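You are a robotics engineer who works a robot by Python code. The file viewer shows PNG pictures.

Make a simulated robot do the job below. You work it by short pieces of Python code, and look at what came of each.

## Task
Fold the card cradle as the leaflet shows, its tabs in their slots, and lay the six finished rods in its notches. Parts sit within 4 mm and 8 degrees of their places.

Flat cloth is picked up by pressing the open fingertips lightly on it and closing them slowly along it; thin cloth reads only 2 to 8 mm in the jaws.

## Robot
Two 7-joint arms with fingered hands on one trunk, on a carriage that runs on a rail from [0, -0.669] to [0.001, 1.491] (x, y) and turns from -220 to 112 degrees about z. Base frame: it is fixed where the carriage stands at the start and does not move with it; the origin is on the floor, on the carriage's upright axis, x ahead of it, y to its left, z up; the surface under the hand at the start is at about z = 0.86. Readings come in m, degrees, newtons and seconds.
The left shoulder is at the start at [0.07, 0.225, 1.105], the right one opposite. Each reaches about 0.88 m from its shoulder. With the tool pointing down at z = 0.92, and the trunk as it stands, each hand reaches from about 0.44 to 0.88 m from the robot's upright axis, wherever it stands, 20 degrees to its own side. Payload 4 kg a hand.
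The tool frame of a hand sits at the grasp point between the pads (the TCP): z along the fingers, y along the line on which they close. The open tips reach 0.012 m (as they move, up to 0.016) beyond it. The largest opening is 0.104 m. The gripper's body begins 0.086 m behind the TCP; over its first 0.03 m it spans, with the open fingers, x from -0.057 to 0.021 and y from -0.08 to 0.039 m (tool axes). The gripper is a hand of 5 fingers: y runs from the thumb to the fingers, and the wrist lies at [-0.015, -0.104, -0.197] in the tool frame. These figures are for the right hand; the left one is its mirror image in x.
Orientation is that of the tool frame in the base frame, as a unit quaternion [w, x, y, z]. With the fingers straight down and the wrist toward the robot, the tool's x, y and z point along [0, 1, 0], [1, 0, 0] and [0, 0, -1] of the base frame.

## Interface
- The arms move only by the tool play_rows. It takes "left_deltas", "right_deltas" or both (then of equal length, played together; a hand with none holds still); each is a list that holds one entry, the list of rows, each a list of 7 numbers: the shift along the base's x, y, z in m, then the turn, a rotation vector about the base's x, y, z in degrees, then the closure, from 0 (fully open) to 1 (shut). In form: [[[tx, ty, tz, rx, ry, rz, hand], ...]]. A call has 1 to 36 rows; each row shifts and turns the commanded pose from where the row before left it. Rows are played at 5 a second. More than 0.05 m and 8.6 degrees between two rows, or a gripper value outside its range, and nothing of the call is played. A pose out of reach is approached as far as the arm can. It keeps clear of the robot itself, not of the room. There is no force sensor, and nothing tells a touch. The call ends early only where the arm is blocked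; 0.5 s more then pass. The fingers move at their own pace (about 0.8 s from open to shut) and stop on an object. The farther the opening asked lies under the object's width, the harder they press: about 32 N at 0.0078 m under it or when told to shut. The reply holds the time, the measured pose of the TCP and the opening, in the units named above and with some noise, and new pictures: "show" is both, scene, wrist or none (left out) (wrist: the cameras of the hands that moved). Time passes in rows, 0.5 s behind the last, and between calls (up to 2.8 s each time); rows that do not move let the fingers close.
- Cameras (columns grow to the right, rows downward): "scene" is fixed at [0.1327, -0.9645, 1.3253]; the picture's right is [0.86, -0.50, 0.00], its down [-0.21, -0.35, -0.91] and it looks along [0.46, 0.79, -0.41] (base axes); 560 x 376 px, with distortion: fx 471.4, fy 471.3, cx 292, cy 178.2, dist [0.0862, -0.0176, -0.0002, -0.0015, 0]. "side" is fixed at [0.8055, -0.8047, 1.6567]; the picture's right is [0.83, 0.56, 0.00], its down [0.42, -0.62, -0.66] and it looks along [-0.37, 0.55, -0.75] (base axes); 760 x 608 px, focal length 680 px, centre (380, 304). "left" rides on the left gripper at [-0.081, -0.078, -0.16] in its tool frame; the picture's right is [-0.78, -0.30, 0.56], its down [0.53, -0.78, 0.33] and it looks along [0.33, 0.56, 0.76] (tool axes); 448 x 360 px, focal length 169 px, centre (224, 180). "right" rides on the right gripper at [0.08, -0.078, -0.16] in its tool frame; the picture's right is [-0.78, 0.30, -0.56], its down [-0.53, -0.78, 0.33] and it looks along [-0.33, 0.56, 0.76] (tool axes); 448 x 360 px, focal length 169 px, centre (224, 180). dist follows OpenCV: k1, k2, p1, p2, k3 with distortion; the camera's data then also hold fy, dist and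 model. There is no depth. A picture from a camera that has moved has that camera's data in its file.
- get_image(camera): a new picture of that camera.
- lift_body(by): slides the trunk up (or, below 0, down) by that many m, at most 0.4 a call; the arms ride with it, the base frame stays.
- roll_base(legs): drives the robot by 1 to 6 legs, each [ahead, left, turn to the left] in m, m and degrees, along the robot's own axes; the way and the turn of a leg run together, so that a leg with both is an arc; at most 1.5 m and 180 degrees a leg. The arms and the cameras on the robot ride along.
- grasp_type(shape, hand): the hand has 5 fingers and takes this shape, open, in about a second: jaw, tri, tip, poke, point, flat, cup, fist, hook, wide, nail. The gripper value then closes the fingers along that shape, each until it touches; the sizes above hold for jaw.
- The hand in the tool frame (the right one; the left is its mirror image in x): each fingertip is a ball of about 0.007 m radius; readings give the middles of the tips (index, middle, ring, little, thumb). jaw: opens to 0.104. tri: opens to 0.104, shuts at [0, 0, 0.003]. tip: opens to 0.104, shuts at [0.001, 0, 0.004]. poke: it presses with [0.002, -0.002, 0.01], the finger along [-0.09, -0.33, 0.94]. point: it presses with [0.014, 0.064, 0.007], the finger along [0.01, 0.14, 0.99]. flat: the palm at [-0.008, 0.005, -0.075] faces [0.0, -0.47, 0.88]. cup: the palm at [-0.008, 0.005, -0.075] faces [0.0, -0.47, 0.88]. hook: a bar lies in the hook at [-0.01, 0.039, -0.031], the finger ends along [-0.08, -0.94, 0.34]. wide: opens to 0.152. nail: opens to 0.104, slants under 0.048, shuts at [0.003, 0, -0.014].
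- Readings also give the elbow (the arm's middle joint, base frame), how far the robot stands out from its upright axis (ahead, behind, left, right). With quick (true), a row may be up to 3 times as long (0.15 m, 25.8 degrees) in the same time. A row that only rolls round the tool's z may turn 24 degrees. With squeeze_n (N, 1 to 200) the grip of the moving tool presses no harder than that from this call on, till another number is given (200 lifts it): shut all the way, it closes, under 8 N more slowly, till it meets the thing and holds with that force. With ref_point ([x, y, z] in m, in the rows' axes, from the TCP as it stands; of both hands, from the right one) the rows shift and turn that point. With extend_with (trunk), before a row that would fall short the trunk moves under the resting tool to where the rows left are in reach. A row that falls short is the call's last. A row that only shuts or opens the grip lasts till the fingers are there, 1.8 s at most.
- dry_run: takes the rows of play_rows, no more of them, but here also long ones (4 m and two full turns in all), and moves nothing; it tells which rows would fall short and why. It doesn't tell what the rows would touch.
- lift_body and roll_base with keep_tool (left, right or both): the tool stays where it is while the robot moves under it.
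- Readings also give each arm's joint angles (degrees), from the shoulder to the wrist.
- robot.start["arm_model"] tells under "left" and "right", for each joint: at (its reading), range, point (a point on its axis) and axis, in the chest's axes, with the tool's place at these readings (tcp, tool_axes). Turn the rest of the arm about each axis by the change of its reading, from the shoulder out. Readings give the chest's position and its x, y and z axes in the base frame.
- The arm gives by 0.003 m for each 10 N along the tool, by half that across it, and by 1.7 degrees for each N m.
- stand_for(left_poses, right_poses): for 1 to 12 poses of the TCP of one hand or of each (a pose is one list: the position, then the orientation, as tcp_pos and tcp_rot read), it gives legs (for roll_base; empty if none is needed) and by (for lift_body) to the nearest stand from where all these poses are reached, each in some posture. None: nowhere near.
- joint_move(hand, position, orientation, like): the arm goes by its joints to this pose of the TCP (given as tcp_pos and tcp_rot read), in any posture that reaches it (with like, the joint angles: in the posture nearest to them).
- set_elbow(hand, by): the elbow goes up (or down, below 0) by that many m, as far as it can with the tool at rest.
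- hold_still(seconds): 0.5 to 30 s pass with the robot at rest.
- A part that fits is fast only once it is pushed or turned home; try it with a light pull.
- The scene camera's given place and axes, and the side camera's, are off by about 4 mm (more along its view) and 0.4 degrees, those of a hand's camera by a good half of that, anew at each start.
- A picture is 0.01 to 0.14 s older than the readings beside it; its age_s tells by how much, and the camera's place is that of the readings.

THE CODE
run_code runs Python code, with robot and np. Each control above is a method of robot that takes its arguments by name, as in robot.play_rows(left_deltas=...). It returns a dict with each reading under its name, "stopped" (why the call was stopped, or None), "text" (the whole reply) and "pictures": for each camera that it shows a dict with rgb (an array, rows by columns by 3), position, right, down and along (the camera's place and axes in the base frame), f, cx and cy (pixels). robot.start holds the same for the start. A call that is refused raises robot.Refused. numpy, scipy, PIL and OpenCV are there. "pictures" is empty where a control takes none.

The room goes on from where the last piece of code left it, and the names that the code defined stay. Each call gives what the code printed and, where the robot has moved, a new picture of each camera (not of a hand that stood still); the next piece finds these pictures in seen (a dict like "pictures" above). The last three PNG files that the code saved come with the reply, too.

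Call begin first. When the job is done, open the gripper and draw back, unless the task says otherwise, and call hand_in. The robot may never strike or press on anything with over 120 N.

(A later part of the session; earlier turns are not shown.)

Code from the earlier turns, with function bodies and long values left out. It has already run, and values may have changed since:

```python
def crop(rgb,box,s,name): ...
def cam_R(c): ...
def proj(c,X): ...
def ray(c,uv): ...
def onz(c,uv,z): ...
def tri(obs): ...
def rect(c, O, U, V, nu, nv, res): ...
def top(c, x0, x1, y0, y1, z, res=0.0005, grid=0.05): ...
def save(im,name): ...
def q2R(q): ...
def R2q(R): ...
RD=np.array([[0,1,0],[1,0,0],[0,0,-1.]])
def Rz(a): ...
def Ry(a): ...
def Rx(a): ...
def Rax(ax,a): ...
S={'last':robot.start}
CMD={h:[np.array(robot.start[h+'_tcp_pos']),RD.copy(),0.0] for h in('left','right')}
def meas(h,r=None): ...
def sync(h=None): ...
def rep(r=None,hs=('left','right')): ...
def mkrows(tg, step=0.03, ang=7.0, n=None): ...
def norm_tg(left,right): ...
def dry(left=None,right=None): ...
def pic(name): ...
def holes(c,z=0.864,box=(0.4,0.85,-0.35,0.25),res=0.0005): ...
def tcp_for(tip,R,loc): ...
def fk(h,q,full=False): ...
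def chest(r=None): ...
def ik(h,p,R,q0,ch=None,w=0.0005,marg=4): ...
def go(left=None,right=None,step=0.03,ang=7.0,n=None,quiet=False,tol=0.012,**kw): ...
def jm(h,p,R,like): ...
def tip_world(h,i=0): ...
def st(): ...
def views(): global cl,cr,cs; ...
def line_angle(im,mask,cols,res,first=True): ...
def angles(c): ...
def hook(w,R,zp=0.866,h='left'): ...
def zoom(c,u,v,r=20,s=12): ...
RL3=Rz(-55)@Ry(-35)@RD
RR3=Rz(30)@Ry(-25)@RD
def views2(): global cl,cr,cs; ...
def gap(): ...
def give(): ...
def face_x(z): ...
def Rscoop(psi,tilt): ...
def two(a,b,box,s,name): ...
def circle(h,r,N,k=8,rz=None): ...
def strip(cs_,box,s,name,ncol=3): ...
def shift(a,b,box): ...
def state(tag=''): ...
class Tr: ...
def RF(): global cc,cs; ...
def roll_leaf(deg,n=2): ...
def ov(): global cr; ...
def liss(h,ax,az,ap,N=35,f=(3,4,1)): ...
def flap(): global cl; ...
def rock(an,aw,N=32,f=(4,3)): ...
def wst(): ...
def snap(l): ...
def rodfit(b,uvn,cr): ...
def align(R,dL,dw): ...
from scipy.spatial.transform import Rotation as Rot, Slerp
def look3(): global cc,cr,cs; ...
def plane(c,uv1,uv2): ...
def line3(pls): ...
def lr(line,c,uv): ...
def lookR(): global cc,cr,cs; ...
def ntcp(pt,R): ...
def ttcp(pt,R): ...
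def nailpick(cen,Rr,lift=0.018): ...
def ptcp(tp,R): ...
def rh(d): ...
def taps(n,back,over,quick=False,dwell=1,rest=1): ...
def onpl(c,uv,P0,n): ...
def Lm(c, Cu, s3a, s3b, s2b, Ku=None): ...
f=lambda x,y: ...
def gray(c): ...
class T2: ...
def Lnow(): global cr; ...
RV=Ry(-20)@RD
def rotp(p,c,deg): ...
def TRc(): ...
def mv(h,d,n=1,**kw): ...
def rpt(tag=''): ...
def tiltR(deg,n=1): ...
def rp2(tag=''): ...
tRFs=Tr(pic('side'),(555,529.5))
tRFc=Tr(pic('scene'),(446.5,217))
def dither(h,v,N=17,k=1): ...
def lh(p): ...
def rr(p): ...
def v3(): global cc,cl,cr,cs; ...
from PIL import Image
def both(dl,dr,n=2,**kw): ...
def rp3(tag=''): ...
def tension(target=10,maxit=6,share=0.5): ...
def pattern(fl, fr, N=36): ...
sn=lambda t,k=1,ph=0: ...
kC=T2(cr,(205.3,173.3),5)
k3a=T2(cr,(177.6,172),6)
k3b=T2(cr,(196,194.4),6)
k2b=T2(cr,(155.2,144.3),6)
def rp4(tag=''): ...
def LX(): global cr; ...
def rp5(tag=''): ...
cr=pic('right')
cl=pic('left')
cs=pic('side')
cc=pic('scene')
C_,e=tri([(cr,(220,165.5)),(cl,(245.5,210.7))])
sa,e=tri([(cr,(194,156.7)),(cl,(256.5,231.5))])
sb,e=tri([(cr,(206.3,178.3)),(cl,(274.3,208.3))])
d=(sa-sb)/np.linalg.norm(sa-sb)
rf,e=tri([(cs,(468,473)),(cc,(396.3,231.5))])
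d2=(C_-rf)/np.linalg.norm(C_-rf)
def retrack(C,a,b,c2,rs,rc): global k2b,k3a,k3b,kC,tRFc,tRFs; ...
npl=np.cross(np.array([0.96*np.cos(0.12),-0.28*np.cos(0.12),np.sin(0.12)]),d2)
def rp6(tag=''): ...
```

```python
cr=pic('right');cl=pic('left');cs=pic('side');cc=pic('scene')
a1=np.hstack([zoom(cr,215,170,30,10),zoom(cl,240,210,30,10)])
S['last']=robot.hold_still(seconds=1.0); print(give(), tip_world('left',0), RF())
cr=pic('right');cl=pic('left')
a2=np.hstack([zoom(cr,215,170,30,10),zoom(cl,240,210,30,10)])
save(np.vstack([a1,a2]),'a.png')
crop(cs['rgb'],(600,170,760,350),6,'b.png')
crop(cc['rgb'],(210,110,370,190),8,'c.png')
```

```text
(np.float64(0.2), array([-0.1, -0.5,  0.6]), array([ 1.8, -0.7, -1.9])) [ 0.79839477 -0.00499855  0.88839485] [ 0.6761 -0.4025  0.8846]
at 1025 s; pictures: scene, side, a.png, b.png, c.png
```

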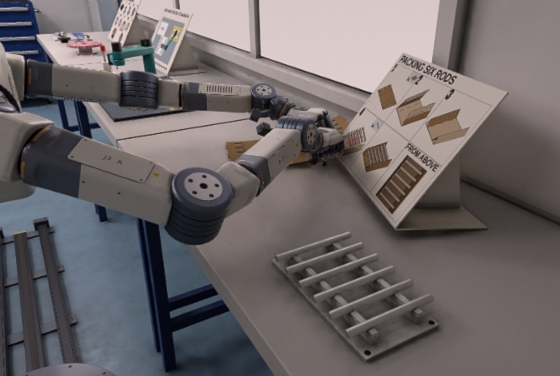

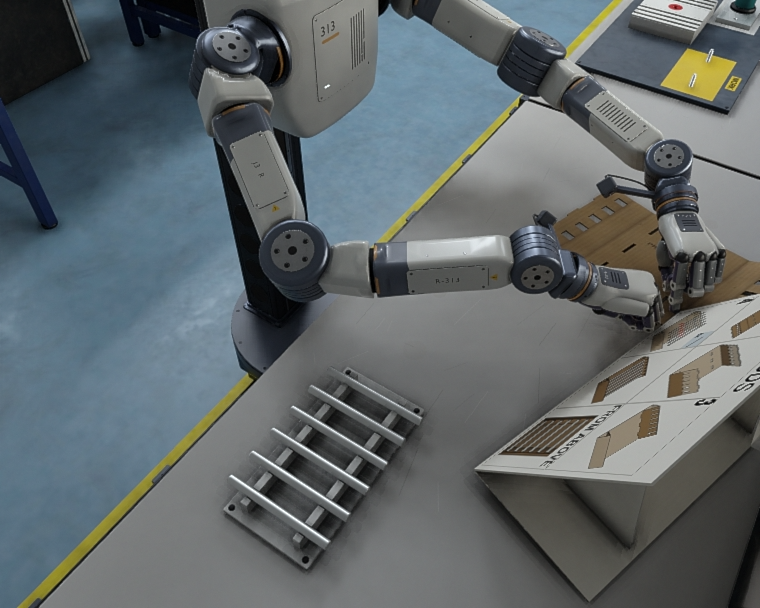

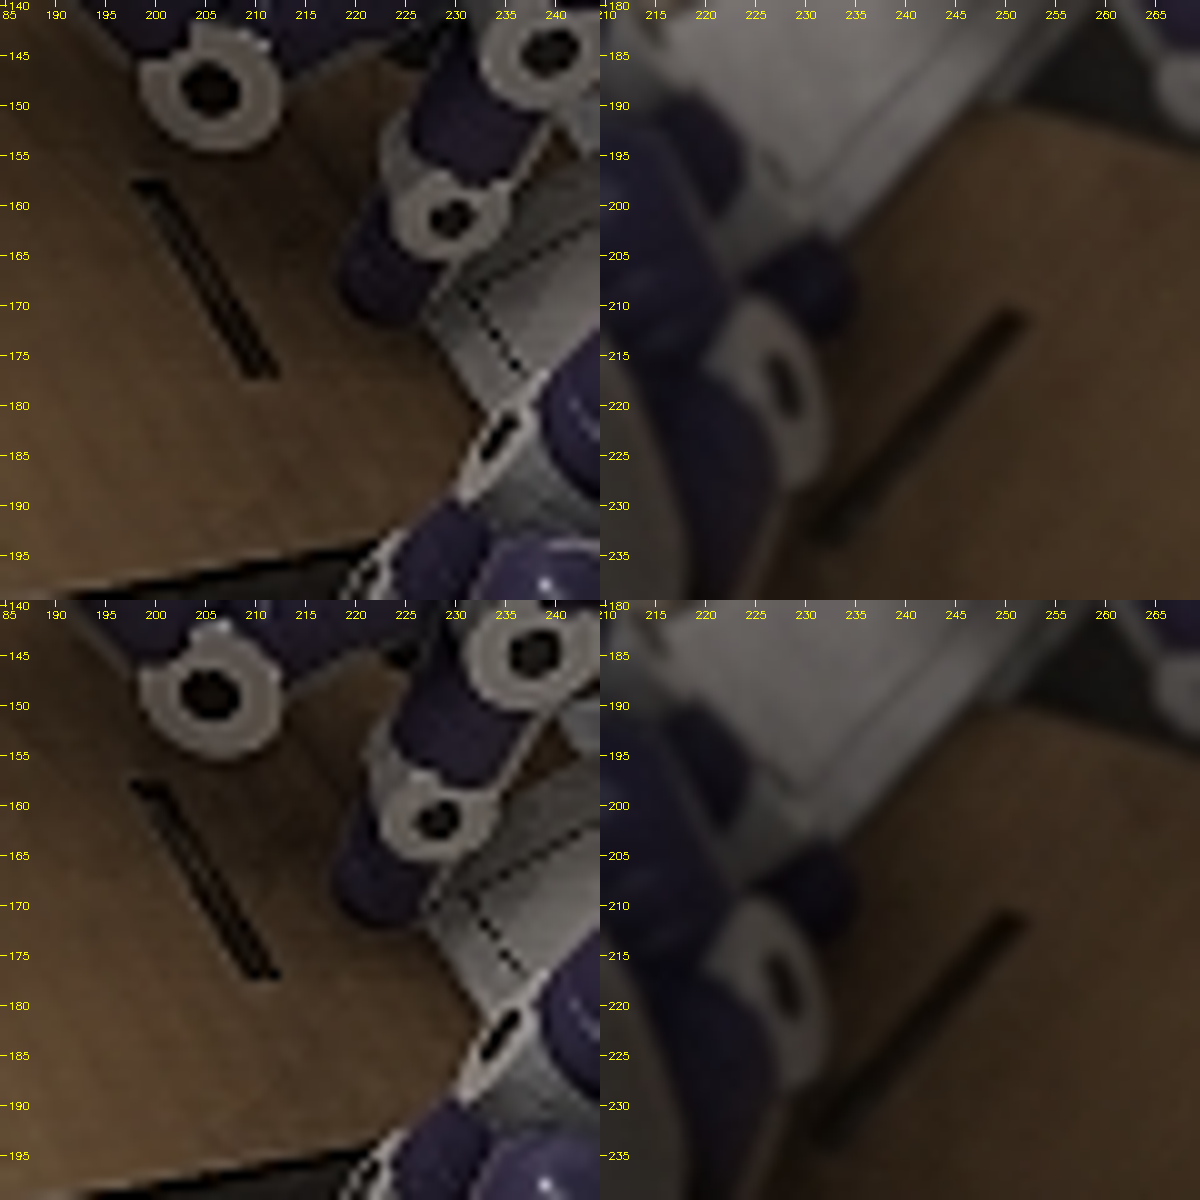

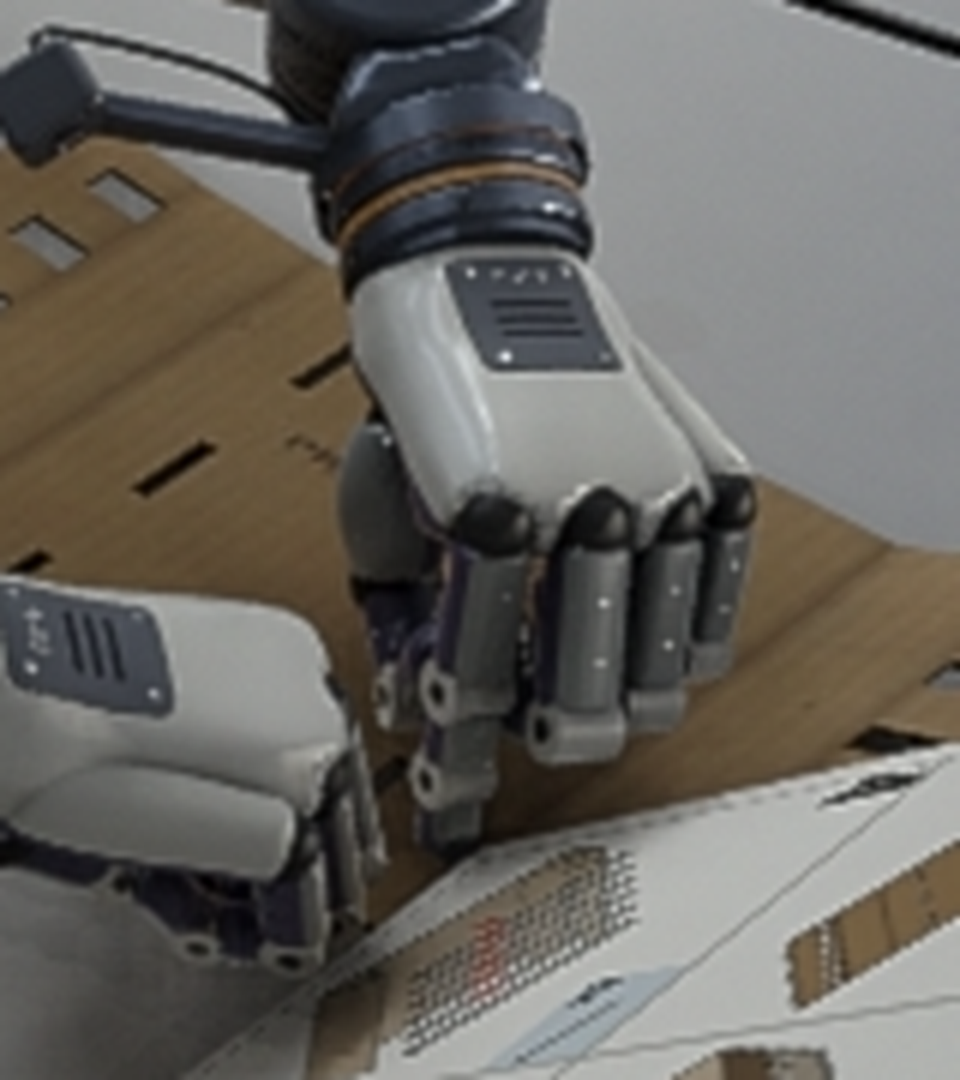

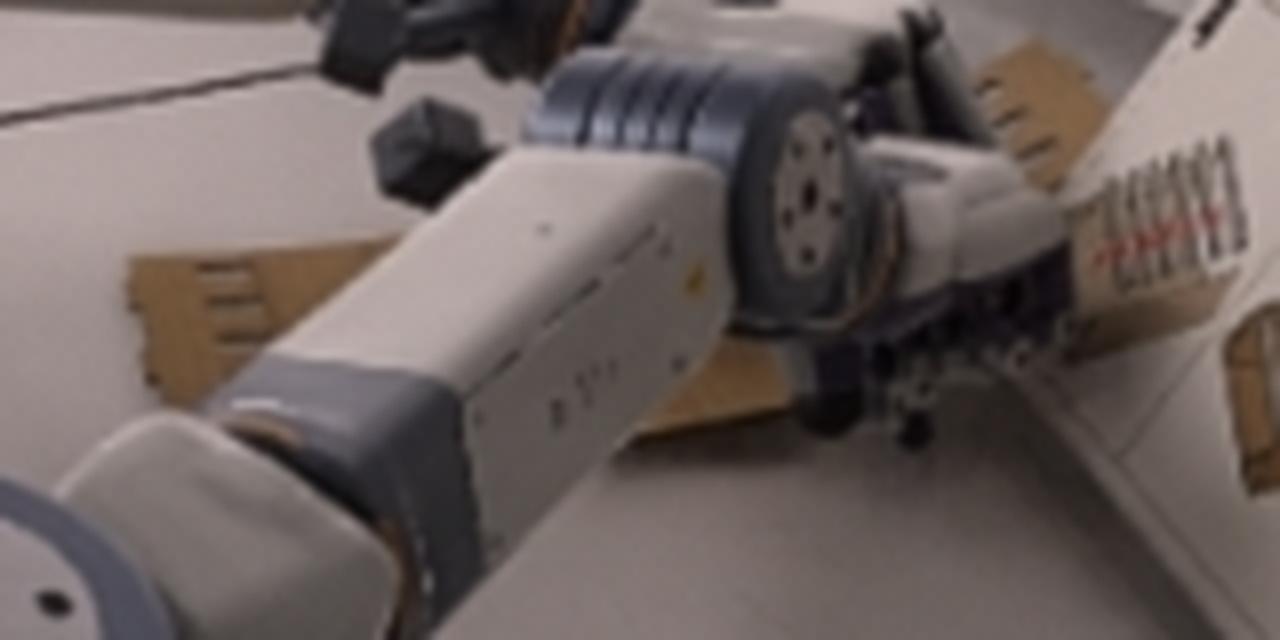

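```python
Cp,e=tri([(cr,(231,169.3)),(cl,(229,199.3))]); print('Cprint',Cp,e)
sa,e=tri([(cr,(199.5,157.7)),(cl,(231,233.5))]); print('sa',sa,e)
sb,e=tri([(cr,(210.7,177.3)),(cl,(251,211))]); print('sb',sb,e)
rf=RF(); print(rf)
d2=np.array([0.29,0.957,0.0]); print((Cp-(sa+sb)/2)@d2, (Cp-sb)@d2)
```

```text
Cprint [ 0.79396661 -0.0123844   0.8998281 ] [array([ 0.2, -0.2]), array([0.2, 0.2])]
sa [0.7760632  0.0226003  0.88663396] [array([ 0.2, -0.1]), array([0.2, 0.2])]
sb [ 0.76723602 -0.00623752  0.88548635] [array([ 0.1, -0.1]), array([0.2, 0.1])]
[ 0.6761 -0.4025  0.8846]
-0.013209525148621337 0.0018693131959046066
at 1025 s; pictures: none, as the robot has not moved
```

```python
a,e=tri([(cs,(475.7,469.2)),(cc,(397,225.5))]); b,e2=tri([(cs,(468,473)),(cc,(396.3,231.5))]); print(a-b,(a-b)@np.array([0.2785,0.96,0.028]),e)
go(left=(CMD['left'][0]+[-0.005,0.02,0.025],RL3,0),step=0.008,quiet=True)
cr=pic('right');cl=pic('left');cs=pic('side');cc=pic('scene')
save(np.hstack([zoom(cr,215,170,30,10),zoom(cl,262,195,30,10)]),'a.png'); print(RF())
```

```text
[0.00658946 0.0062511  0.00741004] 0.008043701158247369 [array([-0.1,  1.1]), array([-0.6, -0.5])]
[ 0.6756 -0.4022  0.8779]
at 1027 s; pictures: scene, left, side, a.png
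```

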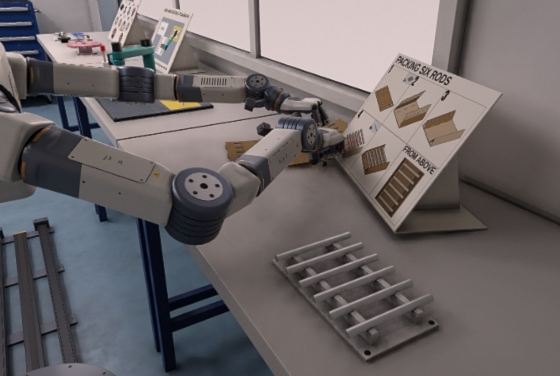

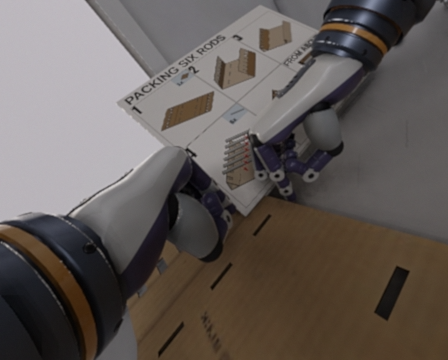

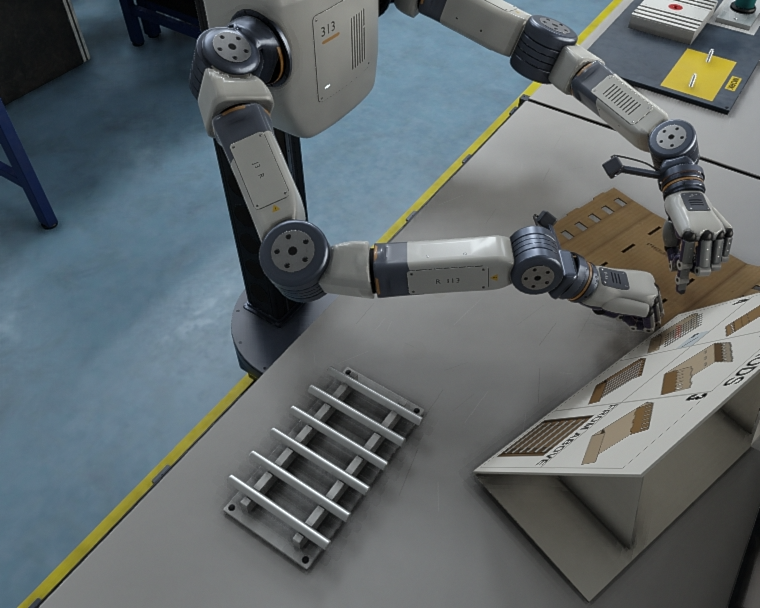

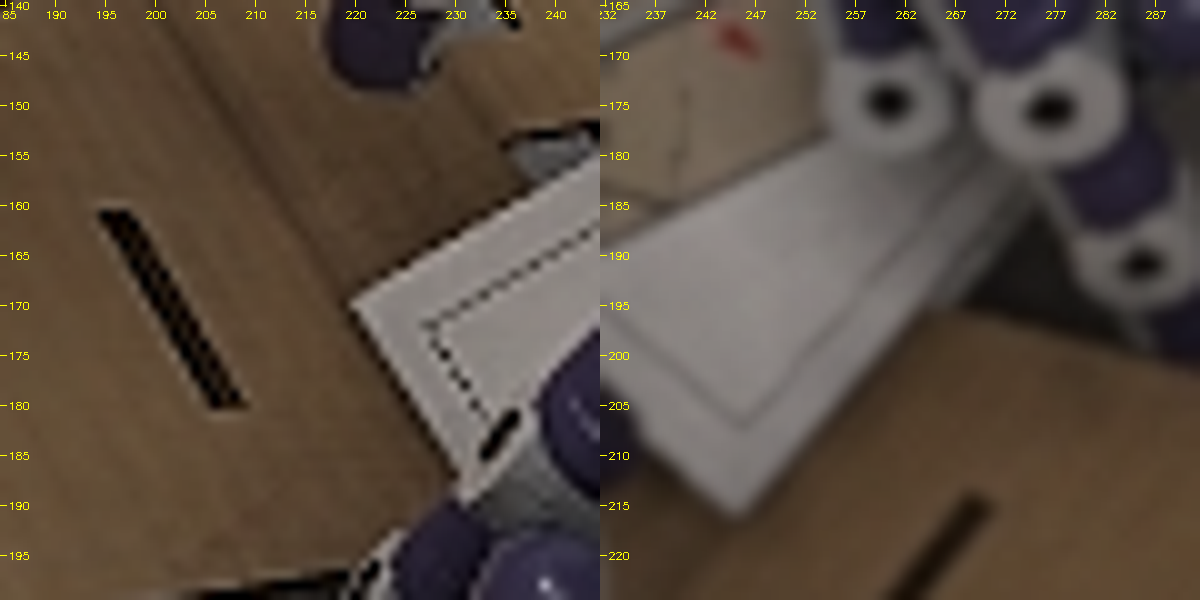

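```python
save(np.hstack([zoom(cl,262,220,30,10),zoom(cr,190,150,30,10)]),'a.png')
C_,e=tri([(cr,(219,169.7)),(cl,(245.3,216.8))]); print('C',C_,e)
Cp,e=tri([(cr,(227,171.7)),(cl,(246,207.5))]); print('Cprint',Cp,e)
sb,e=tri([(cr,(207.3,180.2)),(cl,(269.5,214.3))]); print('sb',sb,e)
K_,e=onz(cl,(263.7,195.5),C_[2]),0; print(K_)
rf=RF(); d2=(C_-rf)/np.linalg.norm(C_-rf); print(d2,np.linalg.norm(C_-rf),(C_-sb)@d2,(Cp-sb)@d2,(C_-K_)@d2)
```

```text
C [8.02670071e-01 1.38182037e-04 8.81683747e-01] [array([-0.1,  0.1]), array([-0.1, -0.1])]
Cprint [ 0.8018441  -0.00970216  0.88876956] [array([-0.3,  0.1]), array([-0.2, -0.2])]
sb [ 0.76828803 -0.00566851  0.87835336] [array([ 0., -0.]), array([0., 0.])]
[ 0.78958688 -0.03620458  0.88168375]
[0.30115354 0.9535335  0.00896741] 0.42194446614325376 0.01592101614681332 0.006352720146263316 0.038594093729313154
at 1027 s; pictures: a.png
```

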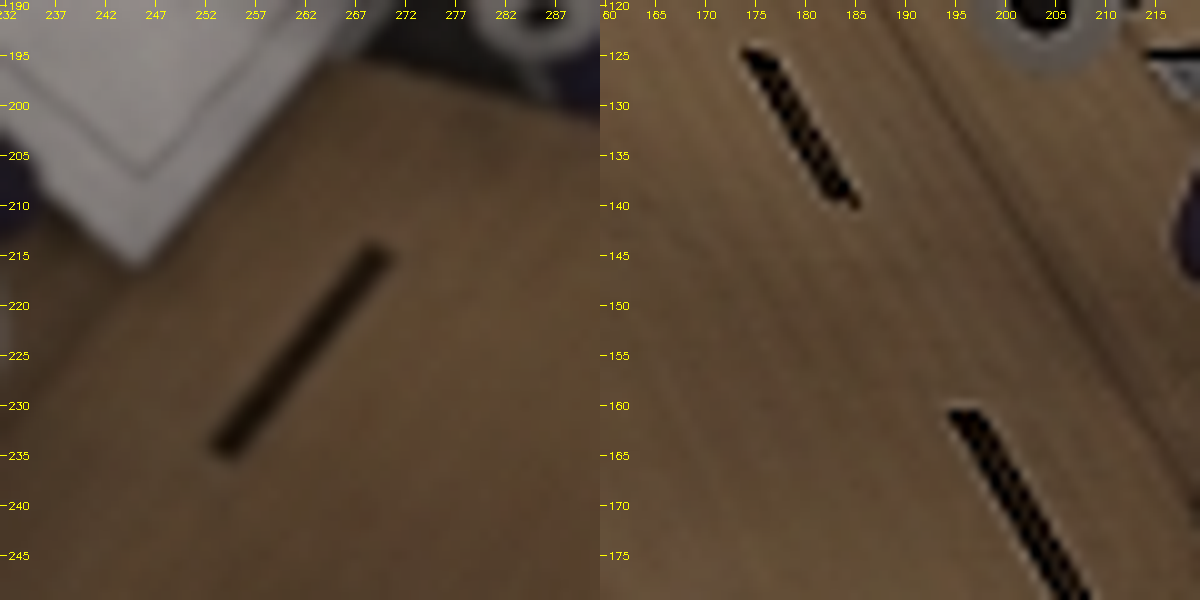

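```python
sp=robot.start['pictures']; print(sp.keys())
crop(sp['side']['rgb'],(470,150,760,400),5,'a.png')
crop(sp['scene']['rgb'],(190,100,400,200),7,'b.png')
if 'left' in sp: 
    save(np.hstack([np.array(Image.fromarray(sp[k]['rgb']).resize((896,720),Image.LANCZOS)) for k in ('left','right')]),'c.png')
```

```text
dict_keys(['scene', 'right', 'left', 'side'])
at 1027 s; pictures: a.png, b.png, c.png
```

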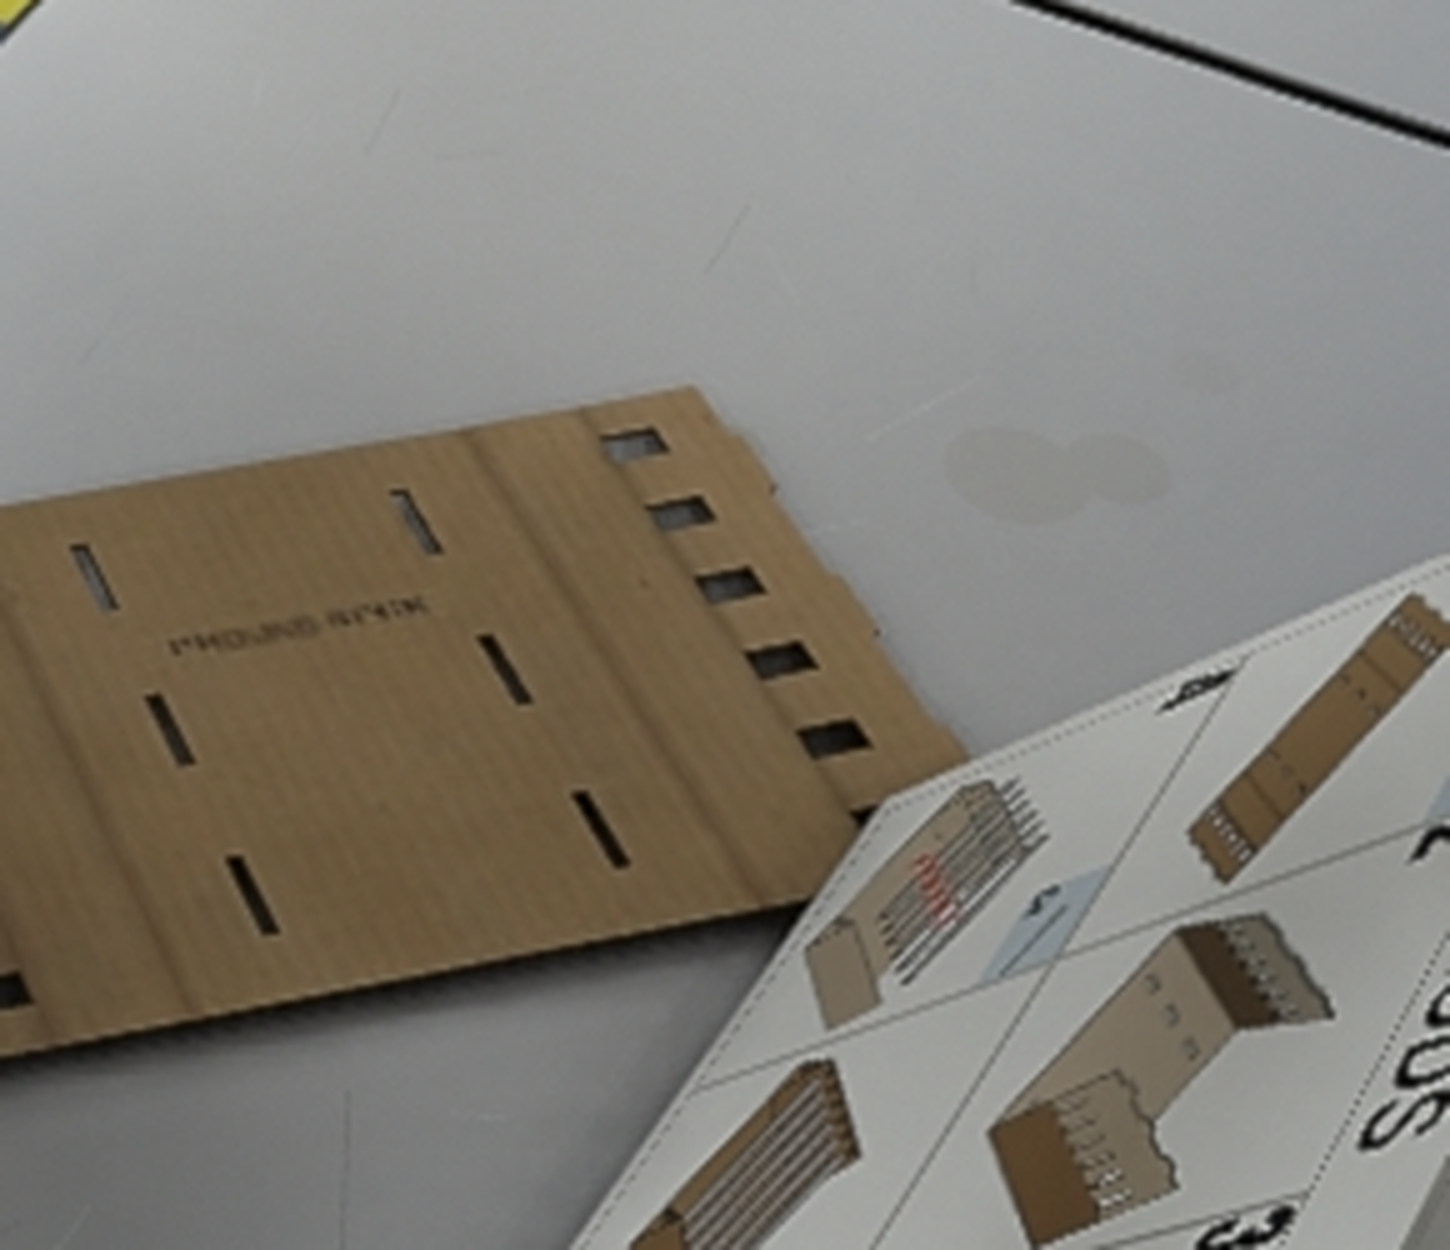

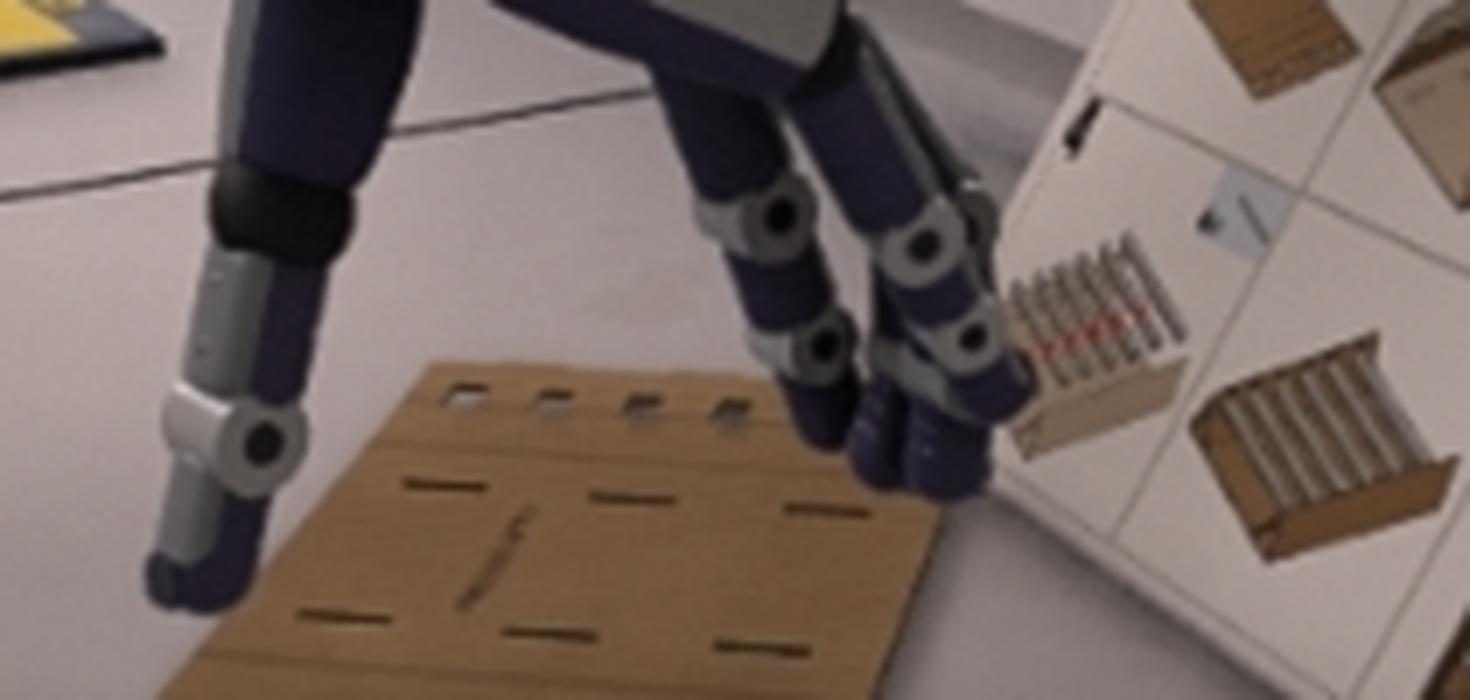

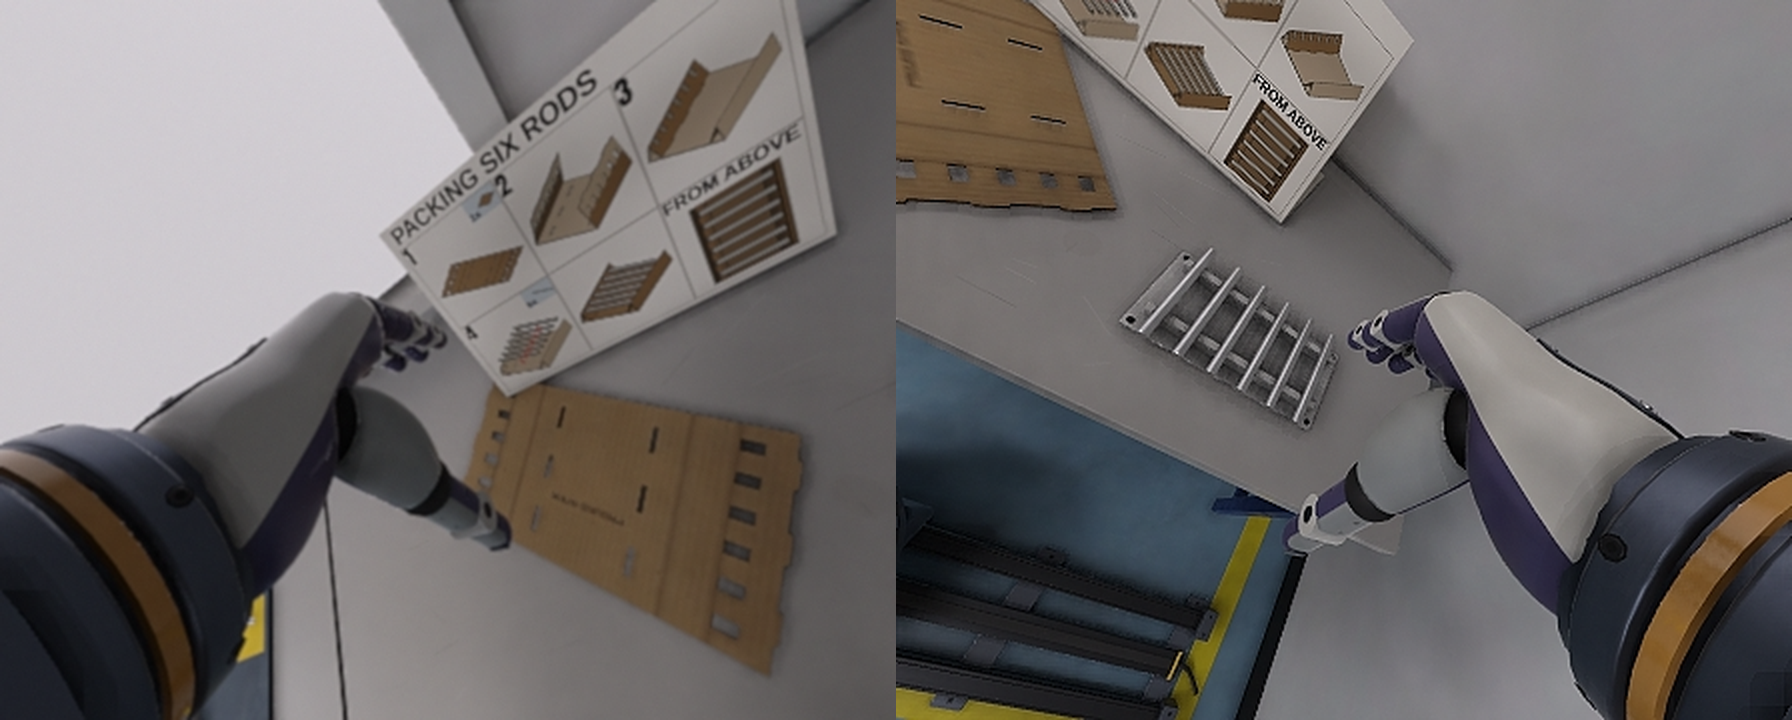

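```python
go(left=(CMD['left'][0]+[-0.03,0.02,0.04],RL3,0),right=(CMD['right'][0]+[-0.02,-0.02,0.02],RR3,0),step=0.01,quiet=True)
go(left=([0.58,0.14,0.97],RV,0),right=([0.60,-0.16,0.99],Rz(30)@Ry(-25)@RD,0),step=0.03)
r=robot.roll_base(legs=[[0,-0.22,0]]); S['last']=r; sync('left'); sync('right'); print(r['text'])
cs=pic('side'); cc=pic('scene'); cl=pic('left'); cr=pic('right')
save(top(cs,0.35,1.05,-0.65,0.35,0.863,0.0008),'a.png')
Image.fromarray(cr['rgb']).resize((1344,1080),Image.LANCZOS).save('c.png')
```

```text
left p [0.5799 0.1398 0.9694] err mm [-0.1 -0.2 -0.6] rot err [-0.3 -0.2 -0.1] w 0.0 q [72.9, 27.9, -68.6, 117.0, 24.7, -95.6, 72.1] elb [0.3657, 0.4575, 1.0213]
right p [ 0.6029 -0.1601  0.9885] err mm [ 2.9 -0.1 -1.5] rot err [-0.2  0.3  0.2] w 0.0 q [61.1, 67.2, -51.4, 110.9, 72.3, -43.8, 12.9] elb [0.2041, -0.4428, 1.0459]
t 1031.9 stopped None chest [0.0007, 0.0898, 1.1048]
time_s: 1034.0
left_tcp_pos: [0.58, -0.0816, 0.9711]
left_tcp_rot: [0.122, 0.696, 0.697, 0.123]
left_gripper_width: 0.0
left_shape: poke
left_fingertips: [[-0.0036, 0.0012, 0.003], [0.0086, -0.0034, -0.0471], [0.0252, -0.0075, -0.0552], [0.0375, -0.0089, -0.062], [-0.0055, -0.003, -0.0415]]
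left_joint angles: [73.0, 27.8, -68.6, 116.8, 25.0, -95.6, 71.8]
left_elbow: [0.3703, 0.2357, 1.0201]
right_tcp_pos: [0.6025, -0.3814, 0.9892]
right_tcp_rot: [0.105, 0.487, 0.847, 0.185]
right_gripper_width: 0.0
right_shape: poke
right_fingertips: [[0.0031, 0.0004, 0.0029], [-0.009, -0.005, -0.0471], [-0.0251, -0.0076, -0.0548], [-0.0379, -0.009, -0.0606], [0.0062, -0.0028, -0.041]]
right_joint angles: [61.2, 67.2, -51.4, 110.8, 72.3, -43.8, 12.8]
right_elbow: [0.206, -0.6638, 1.0449]
trunk travel left (down, up): [-0.6, 0.34]
robot x, y, heading: [0.0, -0.1309, -0.2]
stands out: [0.639, 0.228, 1.842, 0.758]
chest position: [0.0006, -0.1315, 1.1044]
chest axes: [[1.0, -0.0001, 0.0], [0.0001, 1.0, 0.0006], [0.0, -0.0006, 1.0]]
at 1034 s; pictures: scene, right, left, side, a.png, c.png
```

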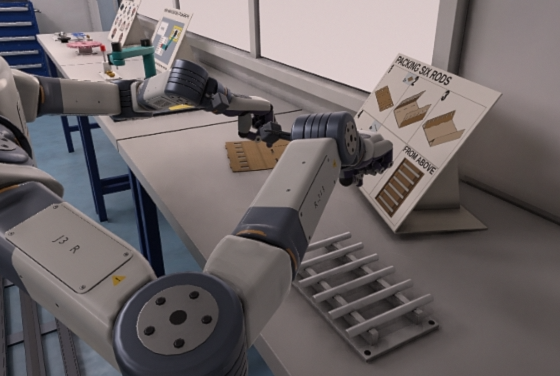

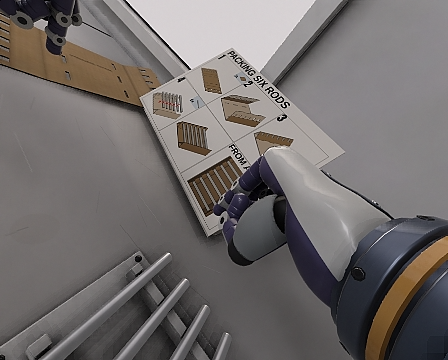

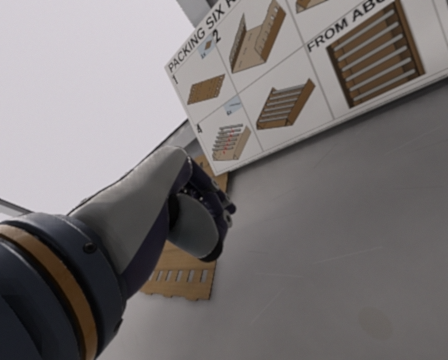

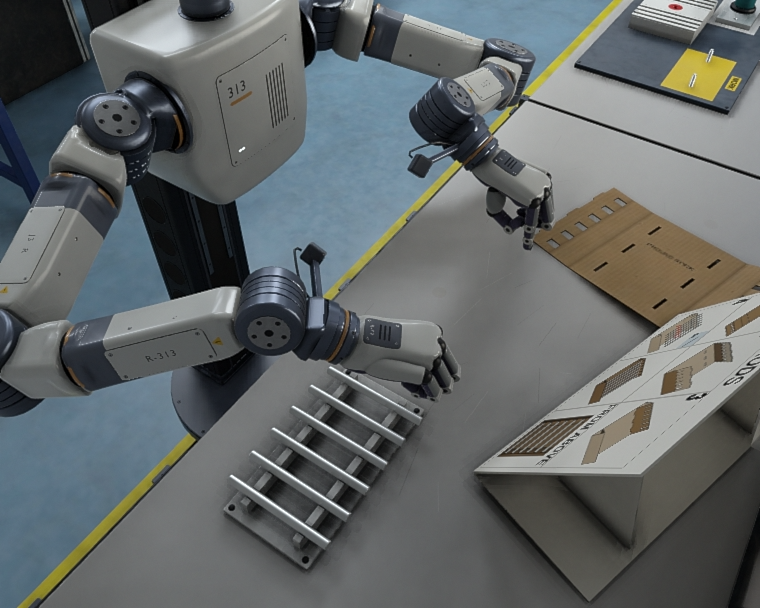

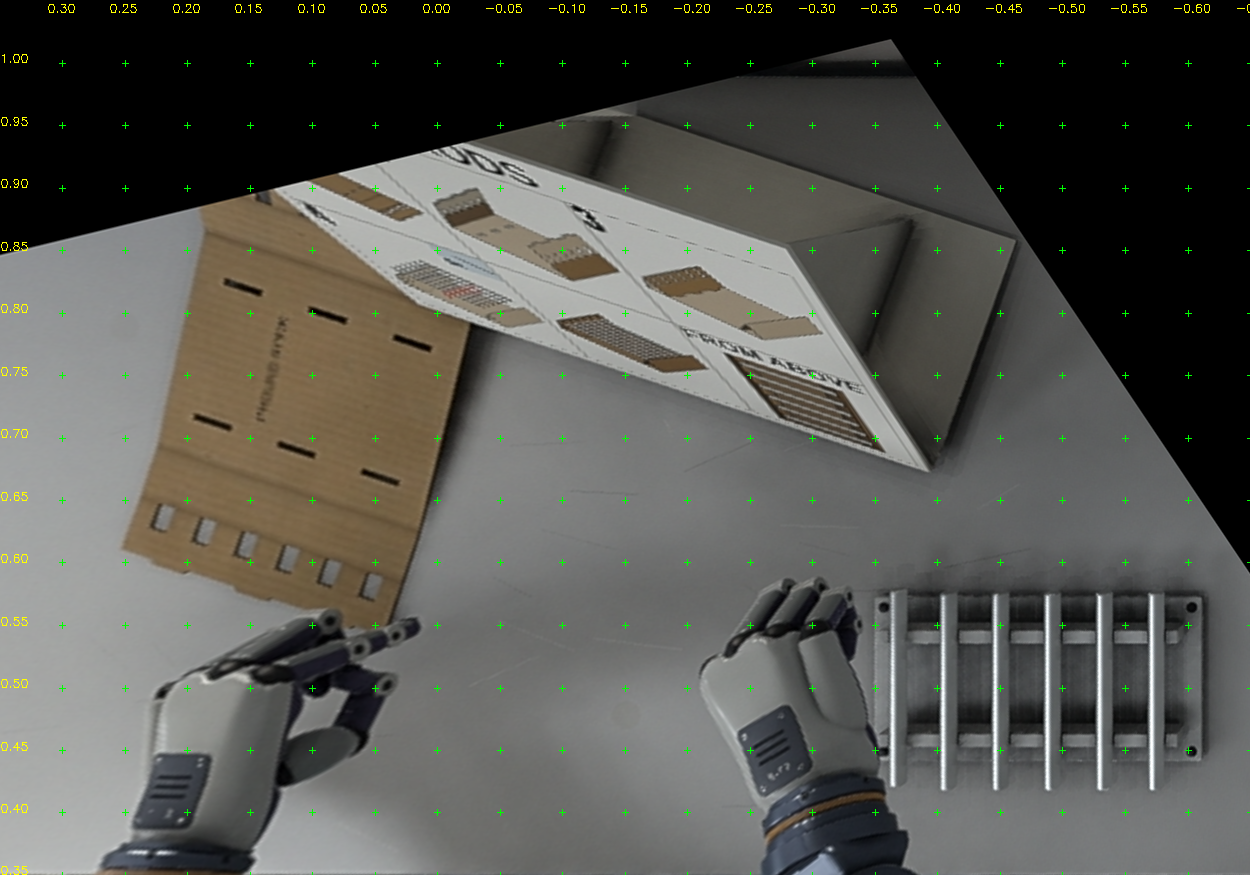

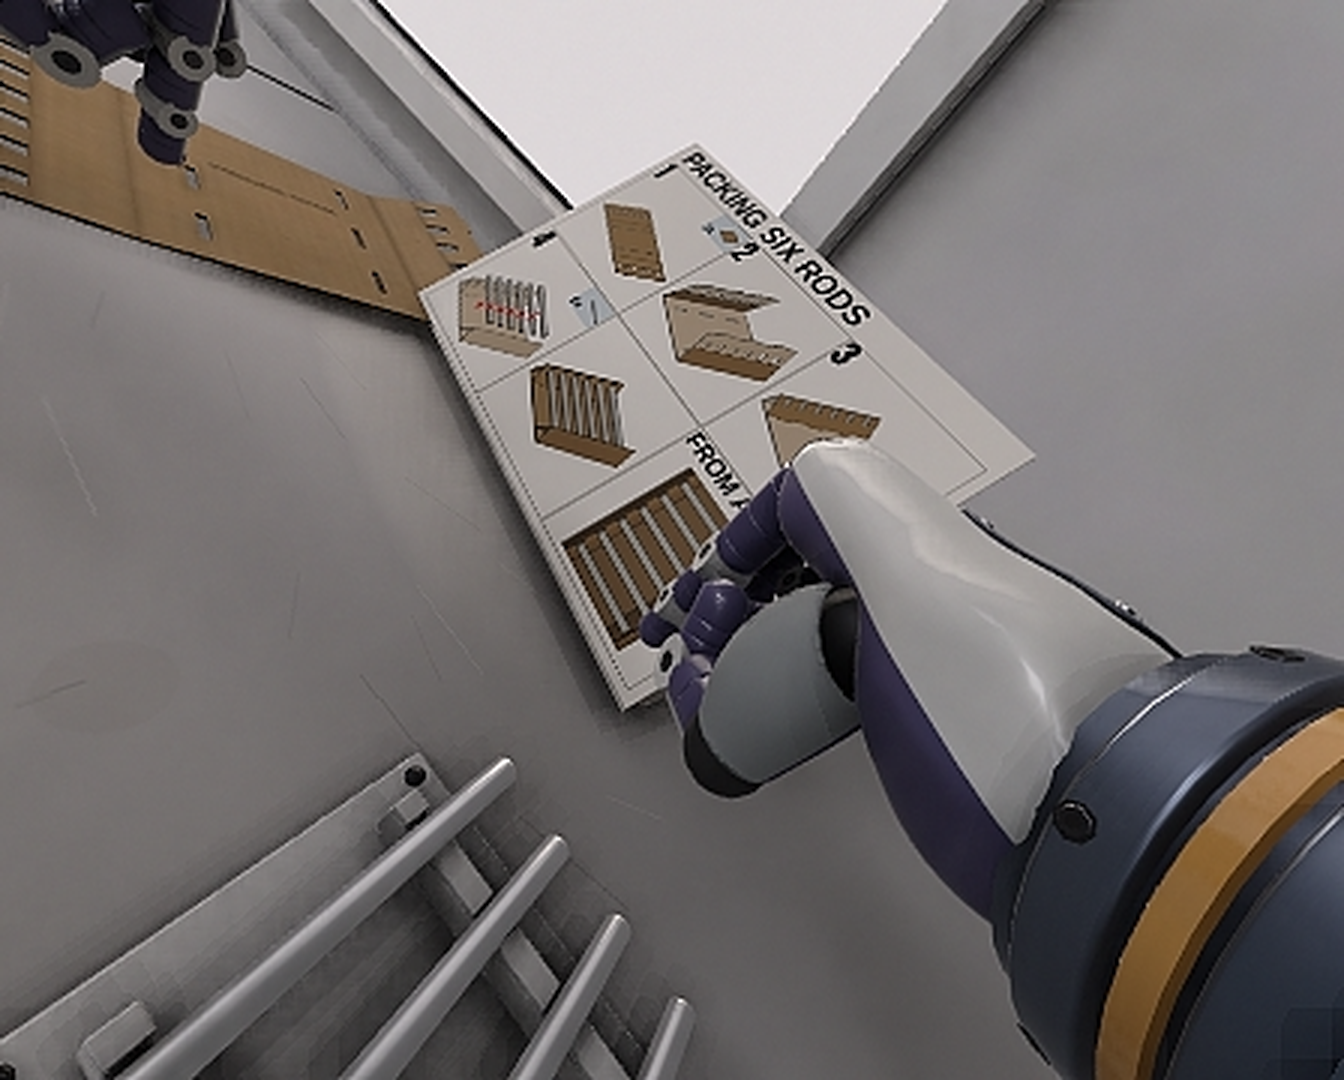

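```python
rf=RF(); print(rf)
TRc,e=tri([(cs,(643,473)),(cc,(500.5,93))]); print('TR',TRc,e)
ue=(TRc-rf)/np.linalg.norm(TRc-rf); de=np.array([0.3012,0.9535,0.0]); de-=ue*(de@ue); de/=np.linalg.norm(de); nb=np.cross(ue,de); print(ue,de,nb,np.linalg.norm(TRc-rf))
if nb[2]<0: nb=-nb
RB=np.column_stack([np.cross(-nb,de),-nb,de]); print(RB,np.linalg.det(RB))
PB=rf+0.10*ue+0.02*de-0.0015*nb; print(PB)
H=holes(cs,z=0.863,box=(0.5,0.7,0.0,0.28)); print(np.round(H,4))
wr=[(PB-0.08*de+[-0.03,0,0.04],RB,0.45),(PB-0.06*de,RB,0.45)]
r=dry(right=wr+[(PB,RB,0.45)]); print(r['text'][:600])
print(ik('right',PB,RB,S['last']['right_joint angles']))
```

```text
[ 0.6759 -0.4013  0.8773]
TR [ 0.83855168 -0.4506345   1.12485156] [array([0. , 0.9]), array([-0.4, -0.2])]
[ 0.54165723 -0.1642921   0.82438799] [ 0.29770572  0.95464267 -0.00535453] [-0.78611624  0.24832534  0.5659998 ] 0.30028526028448327
[[ 0.54165723  0.78611624  0.29770572]
 [-0.1642921  -0.24832534  0.95464267]
 [ 0.82438799 -0.5659998  -0.00535453]] 1.0000000000000004
[ 0.73719901 -0.39900884  0.95878271]
[[6.9050e-01 1.1330e-01 8.4250e+01 9.5294e+00]
 [6.6860e-01 4.6900e-02 8.4000e+01 9.7516e+00]
 [6.3630e-01 2.1870e-01 2.6200e+02 1.6205e+00]
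 [6.2530e-01 1.8560e-01 2.5750e+02 1.6143e+00]
 [6.1450e-01 1.5220e-01 2.5375e+02 1.6022e+00]
 [6.0360e-01 1.1900e-01 2.6075e+02 1.5990e+00]
 [5.9260e-01 8.5600e-02 2.6075e+02 1.5860e+00]
 [5.8150e-01 5.2400e-02 2.5775e+02 1.5552e+00]]
every row is in reach
right fingertips at the last pose, as now bent (base frame): [[0.74, -0.396, 0.96], [0.716, -0.441, 0.953], [0.702, -0.445, 0.942], [0.692, -0.449, 0.932], [0.726, -0.438, 0.965]]
every row is in reach
right fingertips at the last pose, as now bent (base frame): [[0.74, -0.396, 0.96], [0.716, -0.441, 0.953], [0.702, -0.445, 0.942], [0.692, -0.449, 0.932], [0.726, -0.438, 0.965]]
(array([ 53.6,  47.6, -43.1,  69.8, 108.1, -40.9,  68.3]), np.float64(0.0), np.float64(0.0), array([ 0.272, -0.598,  0.974]))
at 1034 s; pictures: scene, side
```

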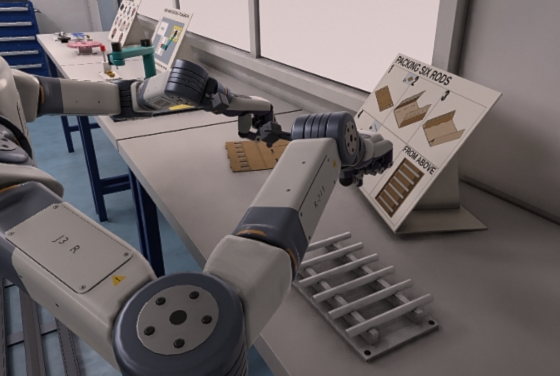

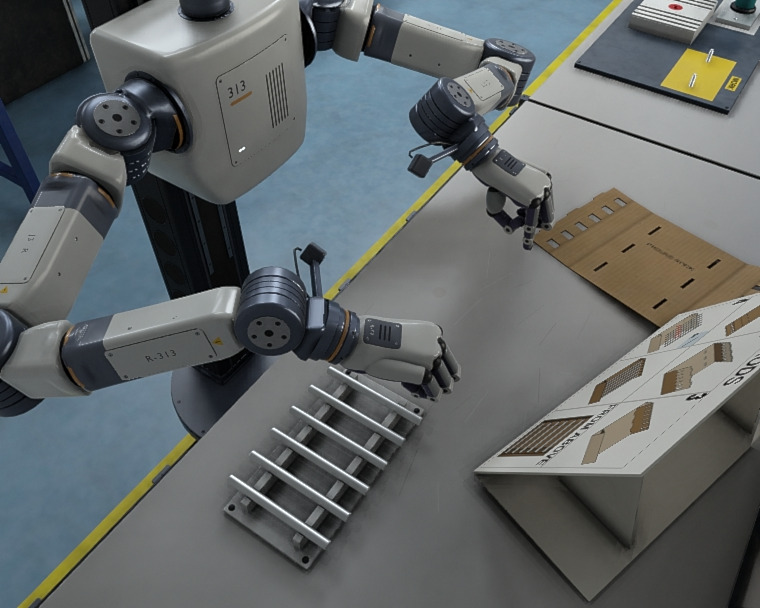

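```python
tL=np.array(S['last']['left_fingertips'][0])
w1=np.array([0.5815,0.0524])
go(right=[([0.62,-0.47,1.01],Slerp([0,1],Rot.from_matrix([CMD['right'][1],RB]))(0.5).as_matrix(),0),(wr[0][0],RB,0)],left=[([0.58,0.0,0.94],RV,0),(tcp_for([*w1,0.89],RV,tL),RV,0)],step=0.03)
S['last']=robot.grasp_type(shape='jaw',hand='right')
go(right=[(wr[0][0],RB,0.5)],n=3,quiet=True)
go(right=[(wr[1][0],RB,0.5)],step=0.015)
print(S['last']['right_fingertips'], tip_world('left',0))
```

```text
left p [0.5795 0.0568 0.8909] err mm [ 0.2  0.8 -1.5] rot err [ 0. -0.  0.] w 0.0 q [60.2, 52.8, -67.1, 123.1, 22.0, -74.4, 69.3] elb [0.2641, 0.3534, 1.0019]
right p [ 0.6826 -0.4752  0.9987] err mm [-0.8  0.2 -0.5] rot err [0.1 0.4 0.3] w 0.0 q [54.7, 62.5, -46.8, 75.8, 123.0, -43.7, 63.7] elb [0.2166, -0.6504, 1.0155]
t 1038.0 stopped None chest [0.0006, -0.1324, 1.1031]
right p [ 0.719  -0.4561  0.959 ] err mm [-0.3  0.2 -0.1] rot err [-0.   0.3  0.2] w 0.0523 q [55.8, 54.5, -48.8, 66.9, 122.5, -42.8, 58.3] elb [0.2475, -0.6252, 0.9977]
t 1041.9 stopped None chest [-0.0006, -0.133, 1.1047]
[[0.0068, 0.0326, 0.0032], [-0.0122, 0.0331, 0.003], [-0.0274, 0.034, 0.0013], [-0.0432, 0.0363, -0.0123], [0.0005, -0.0335, 0.0024]] [0.58165749 0.0534063  0.88848535]
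at 1042 s; pictures: scene, right, left, side
```

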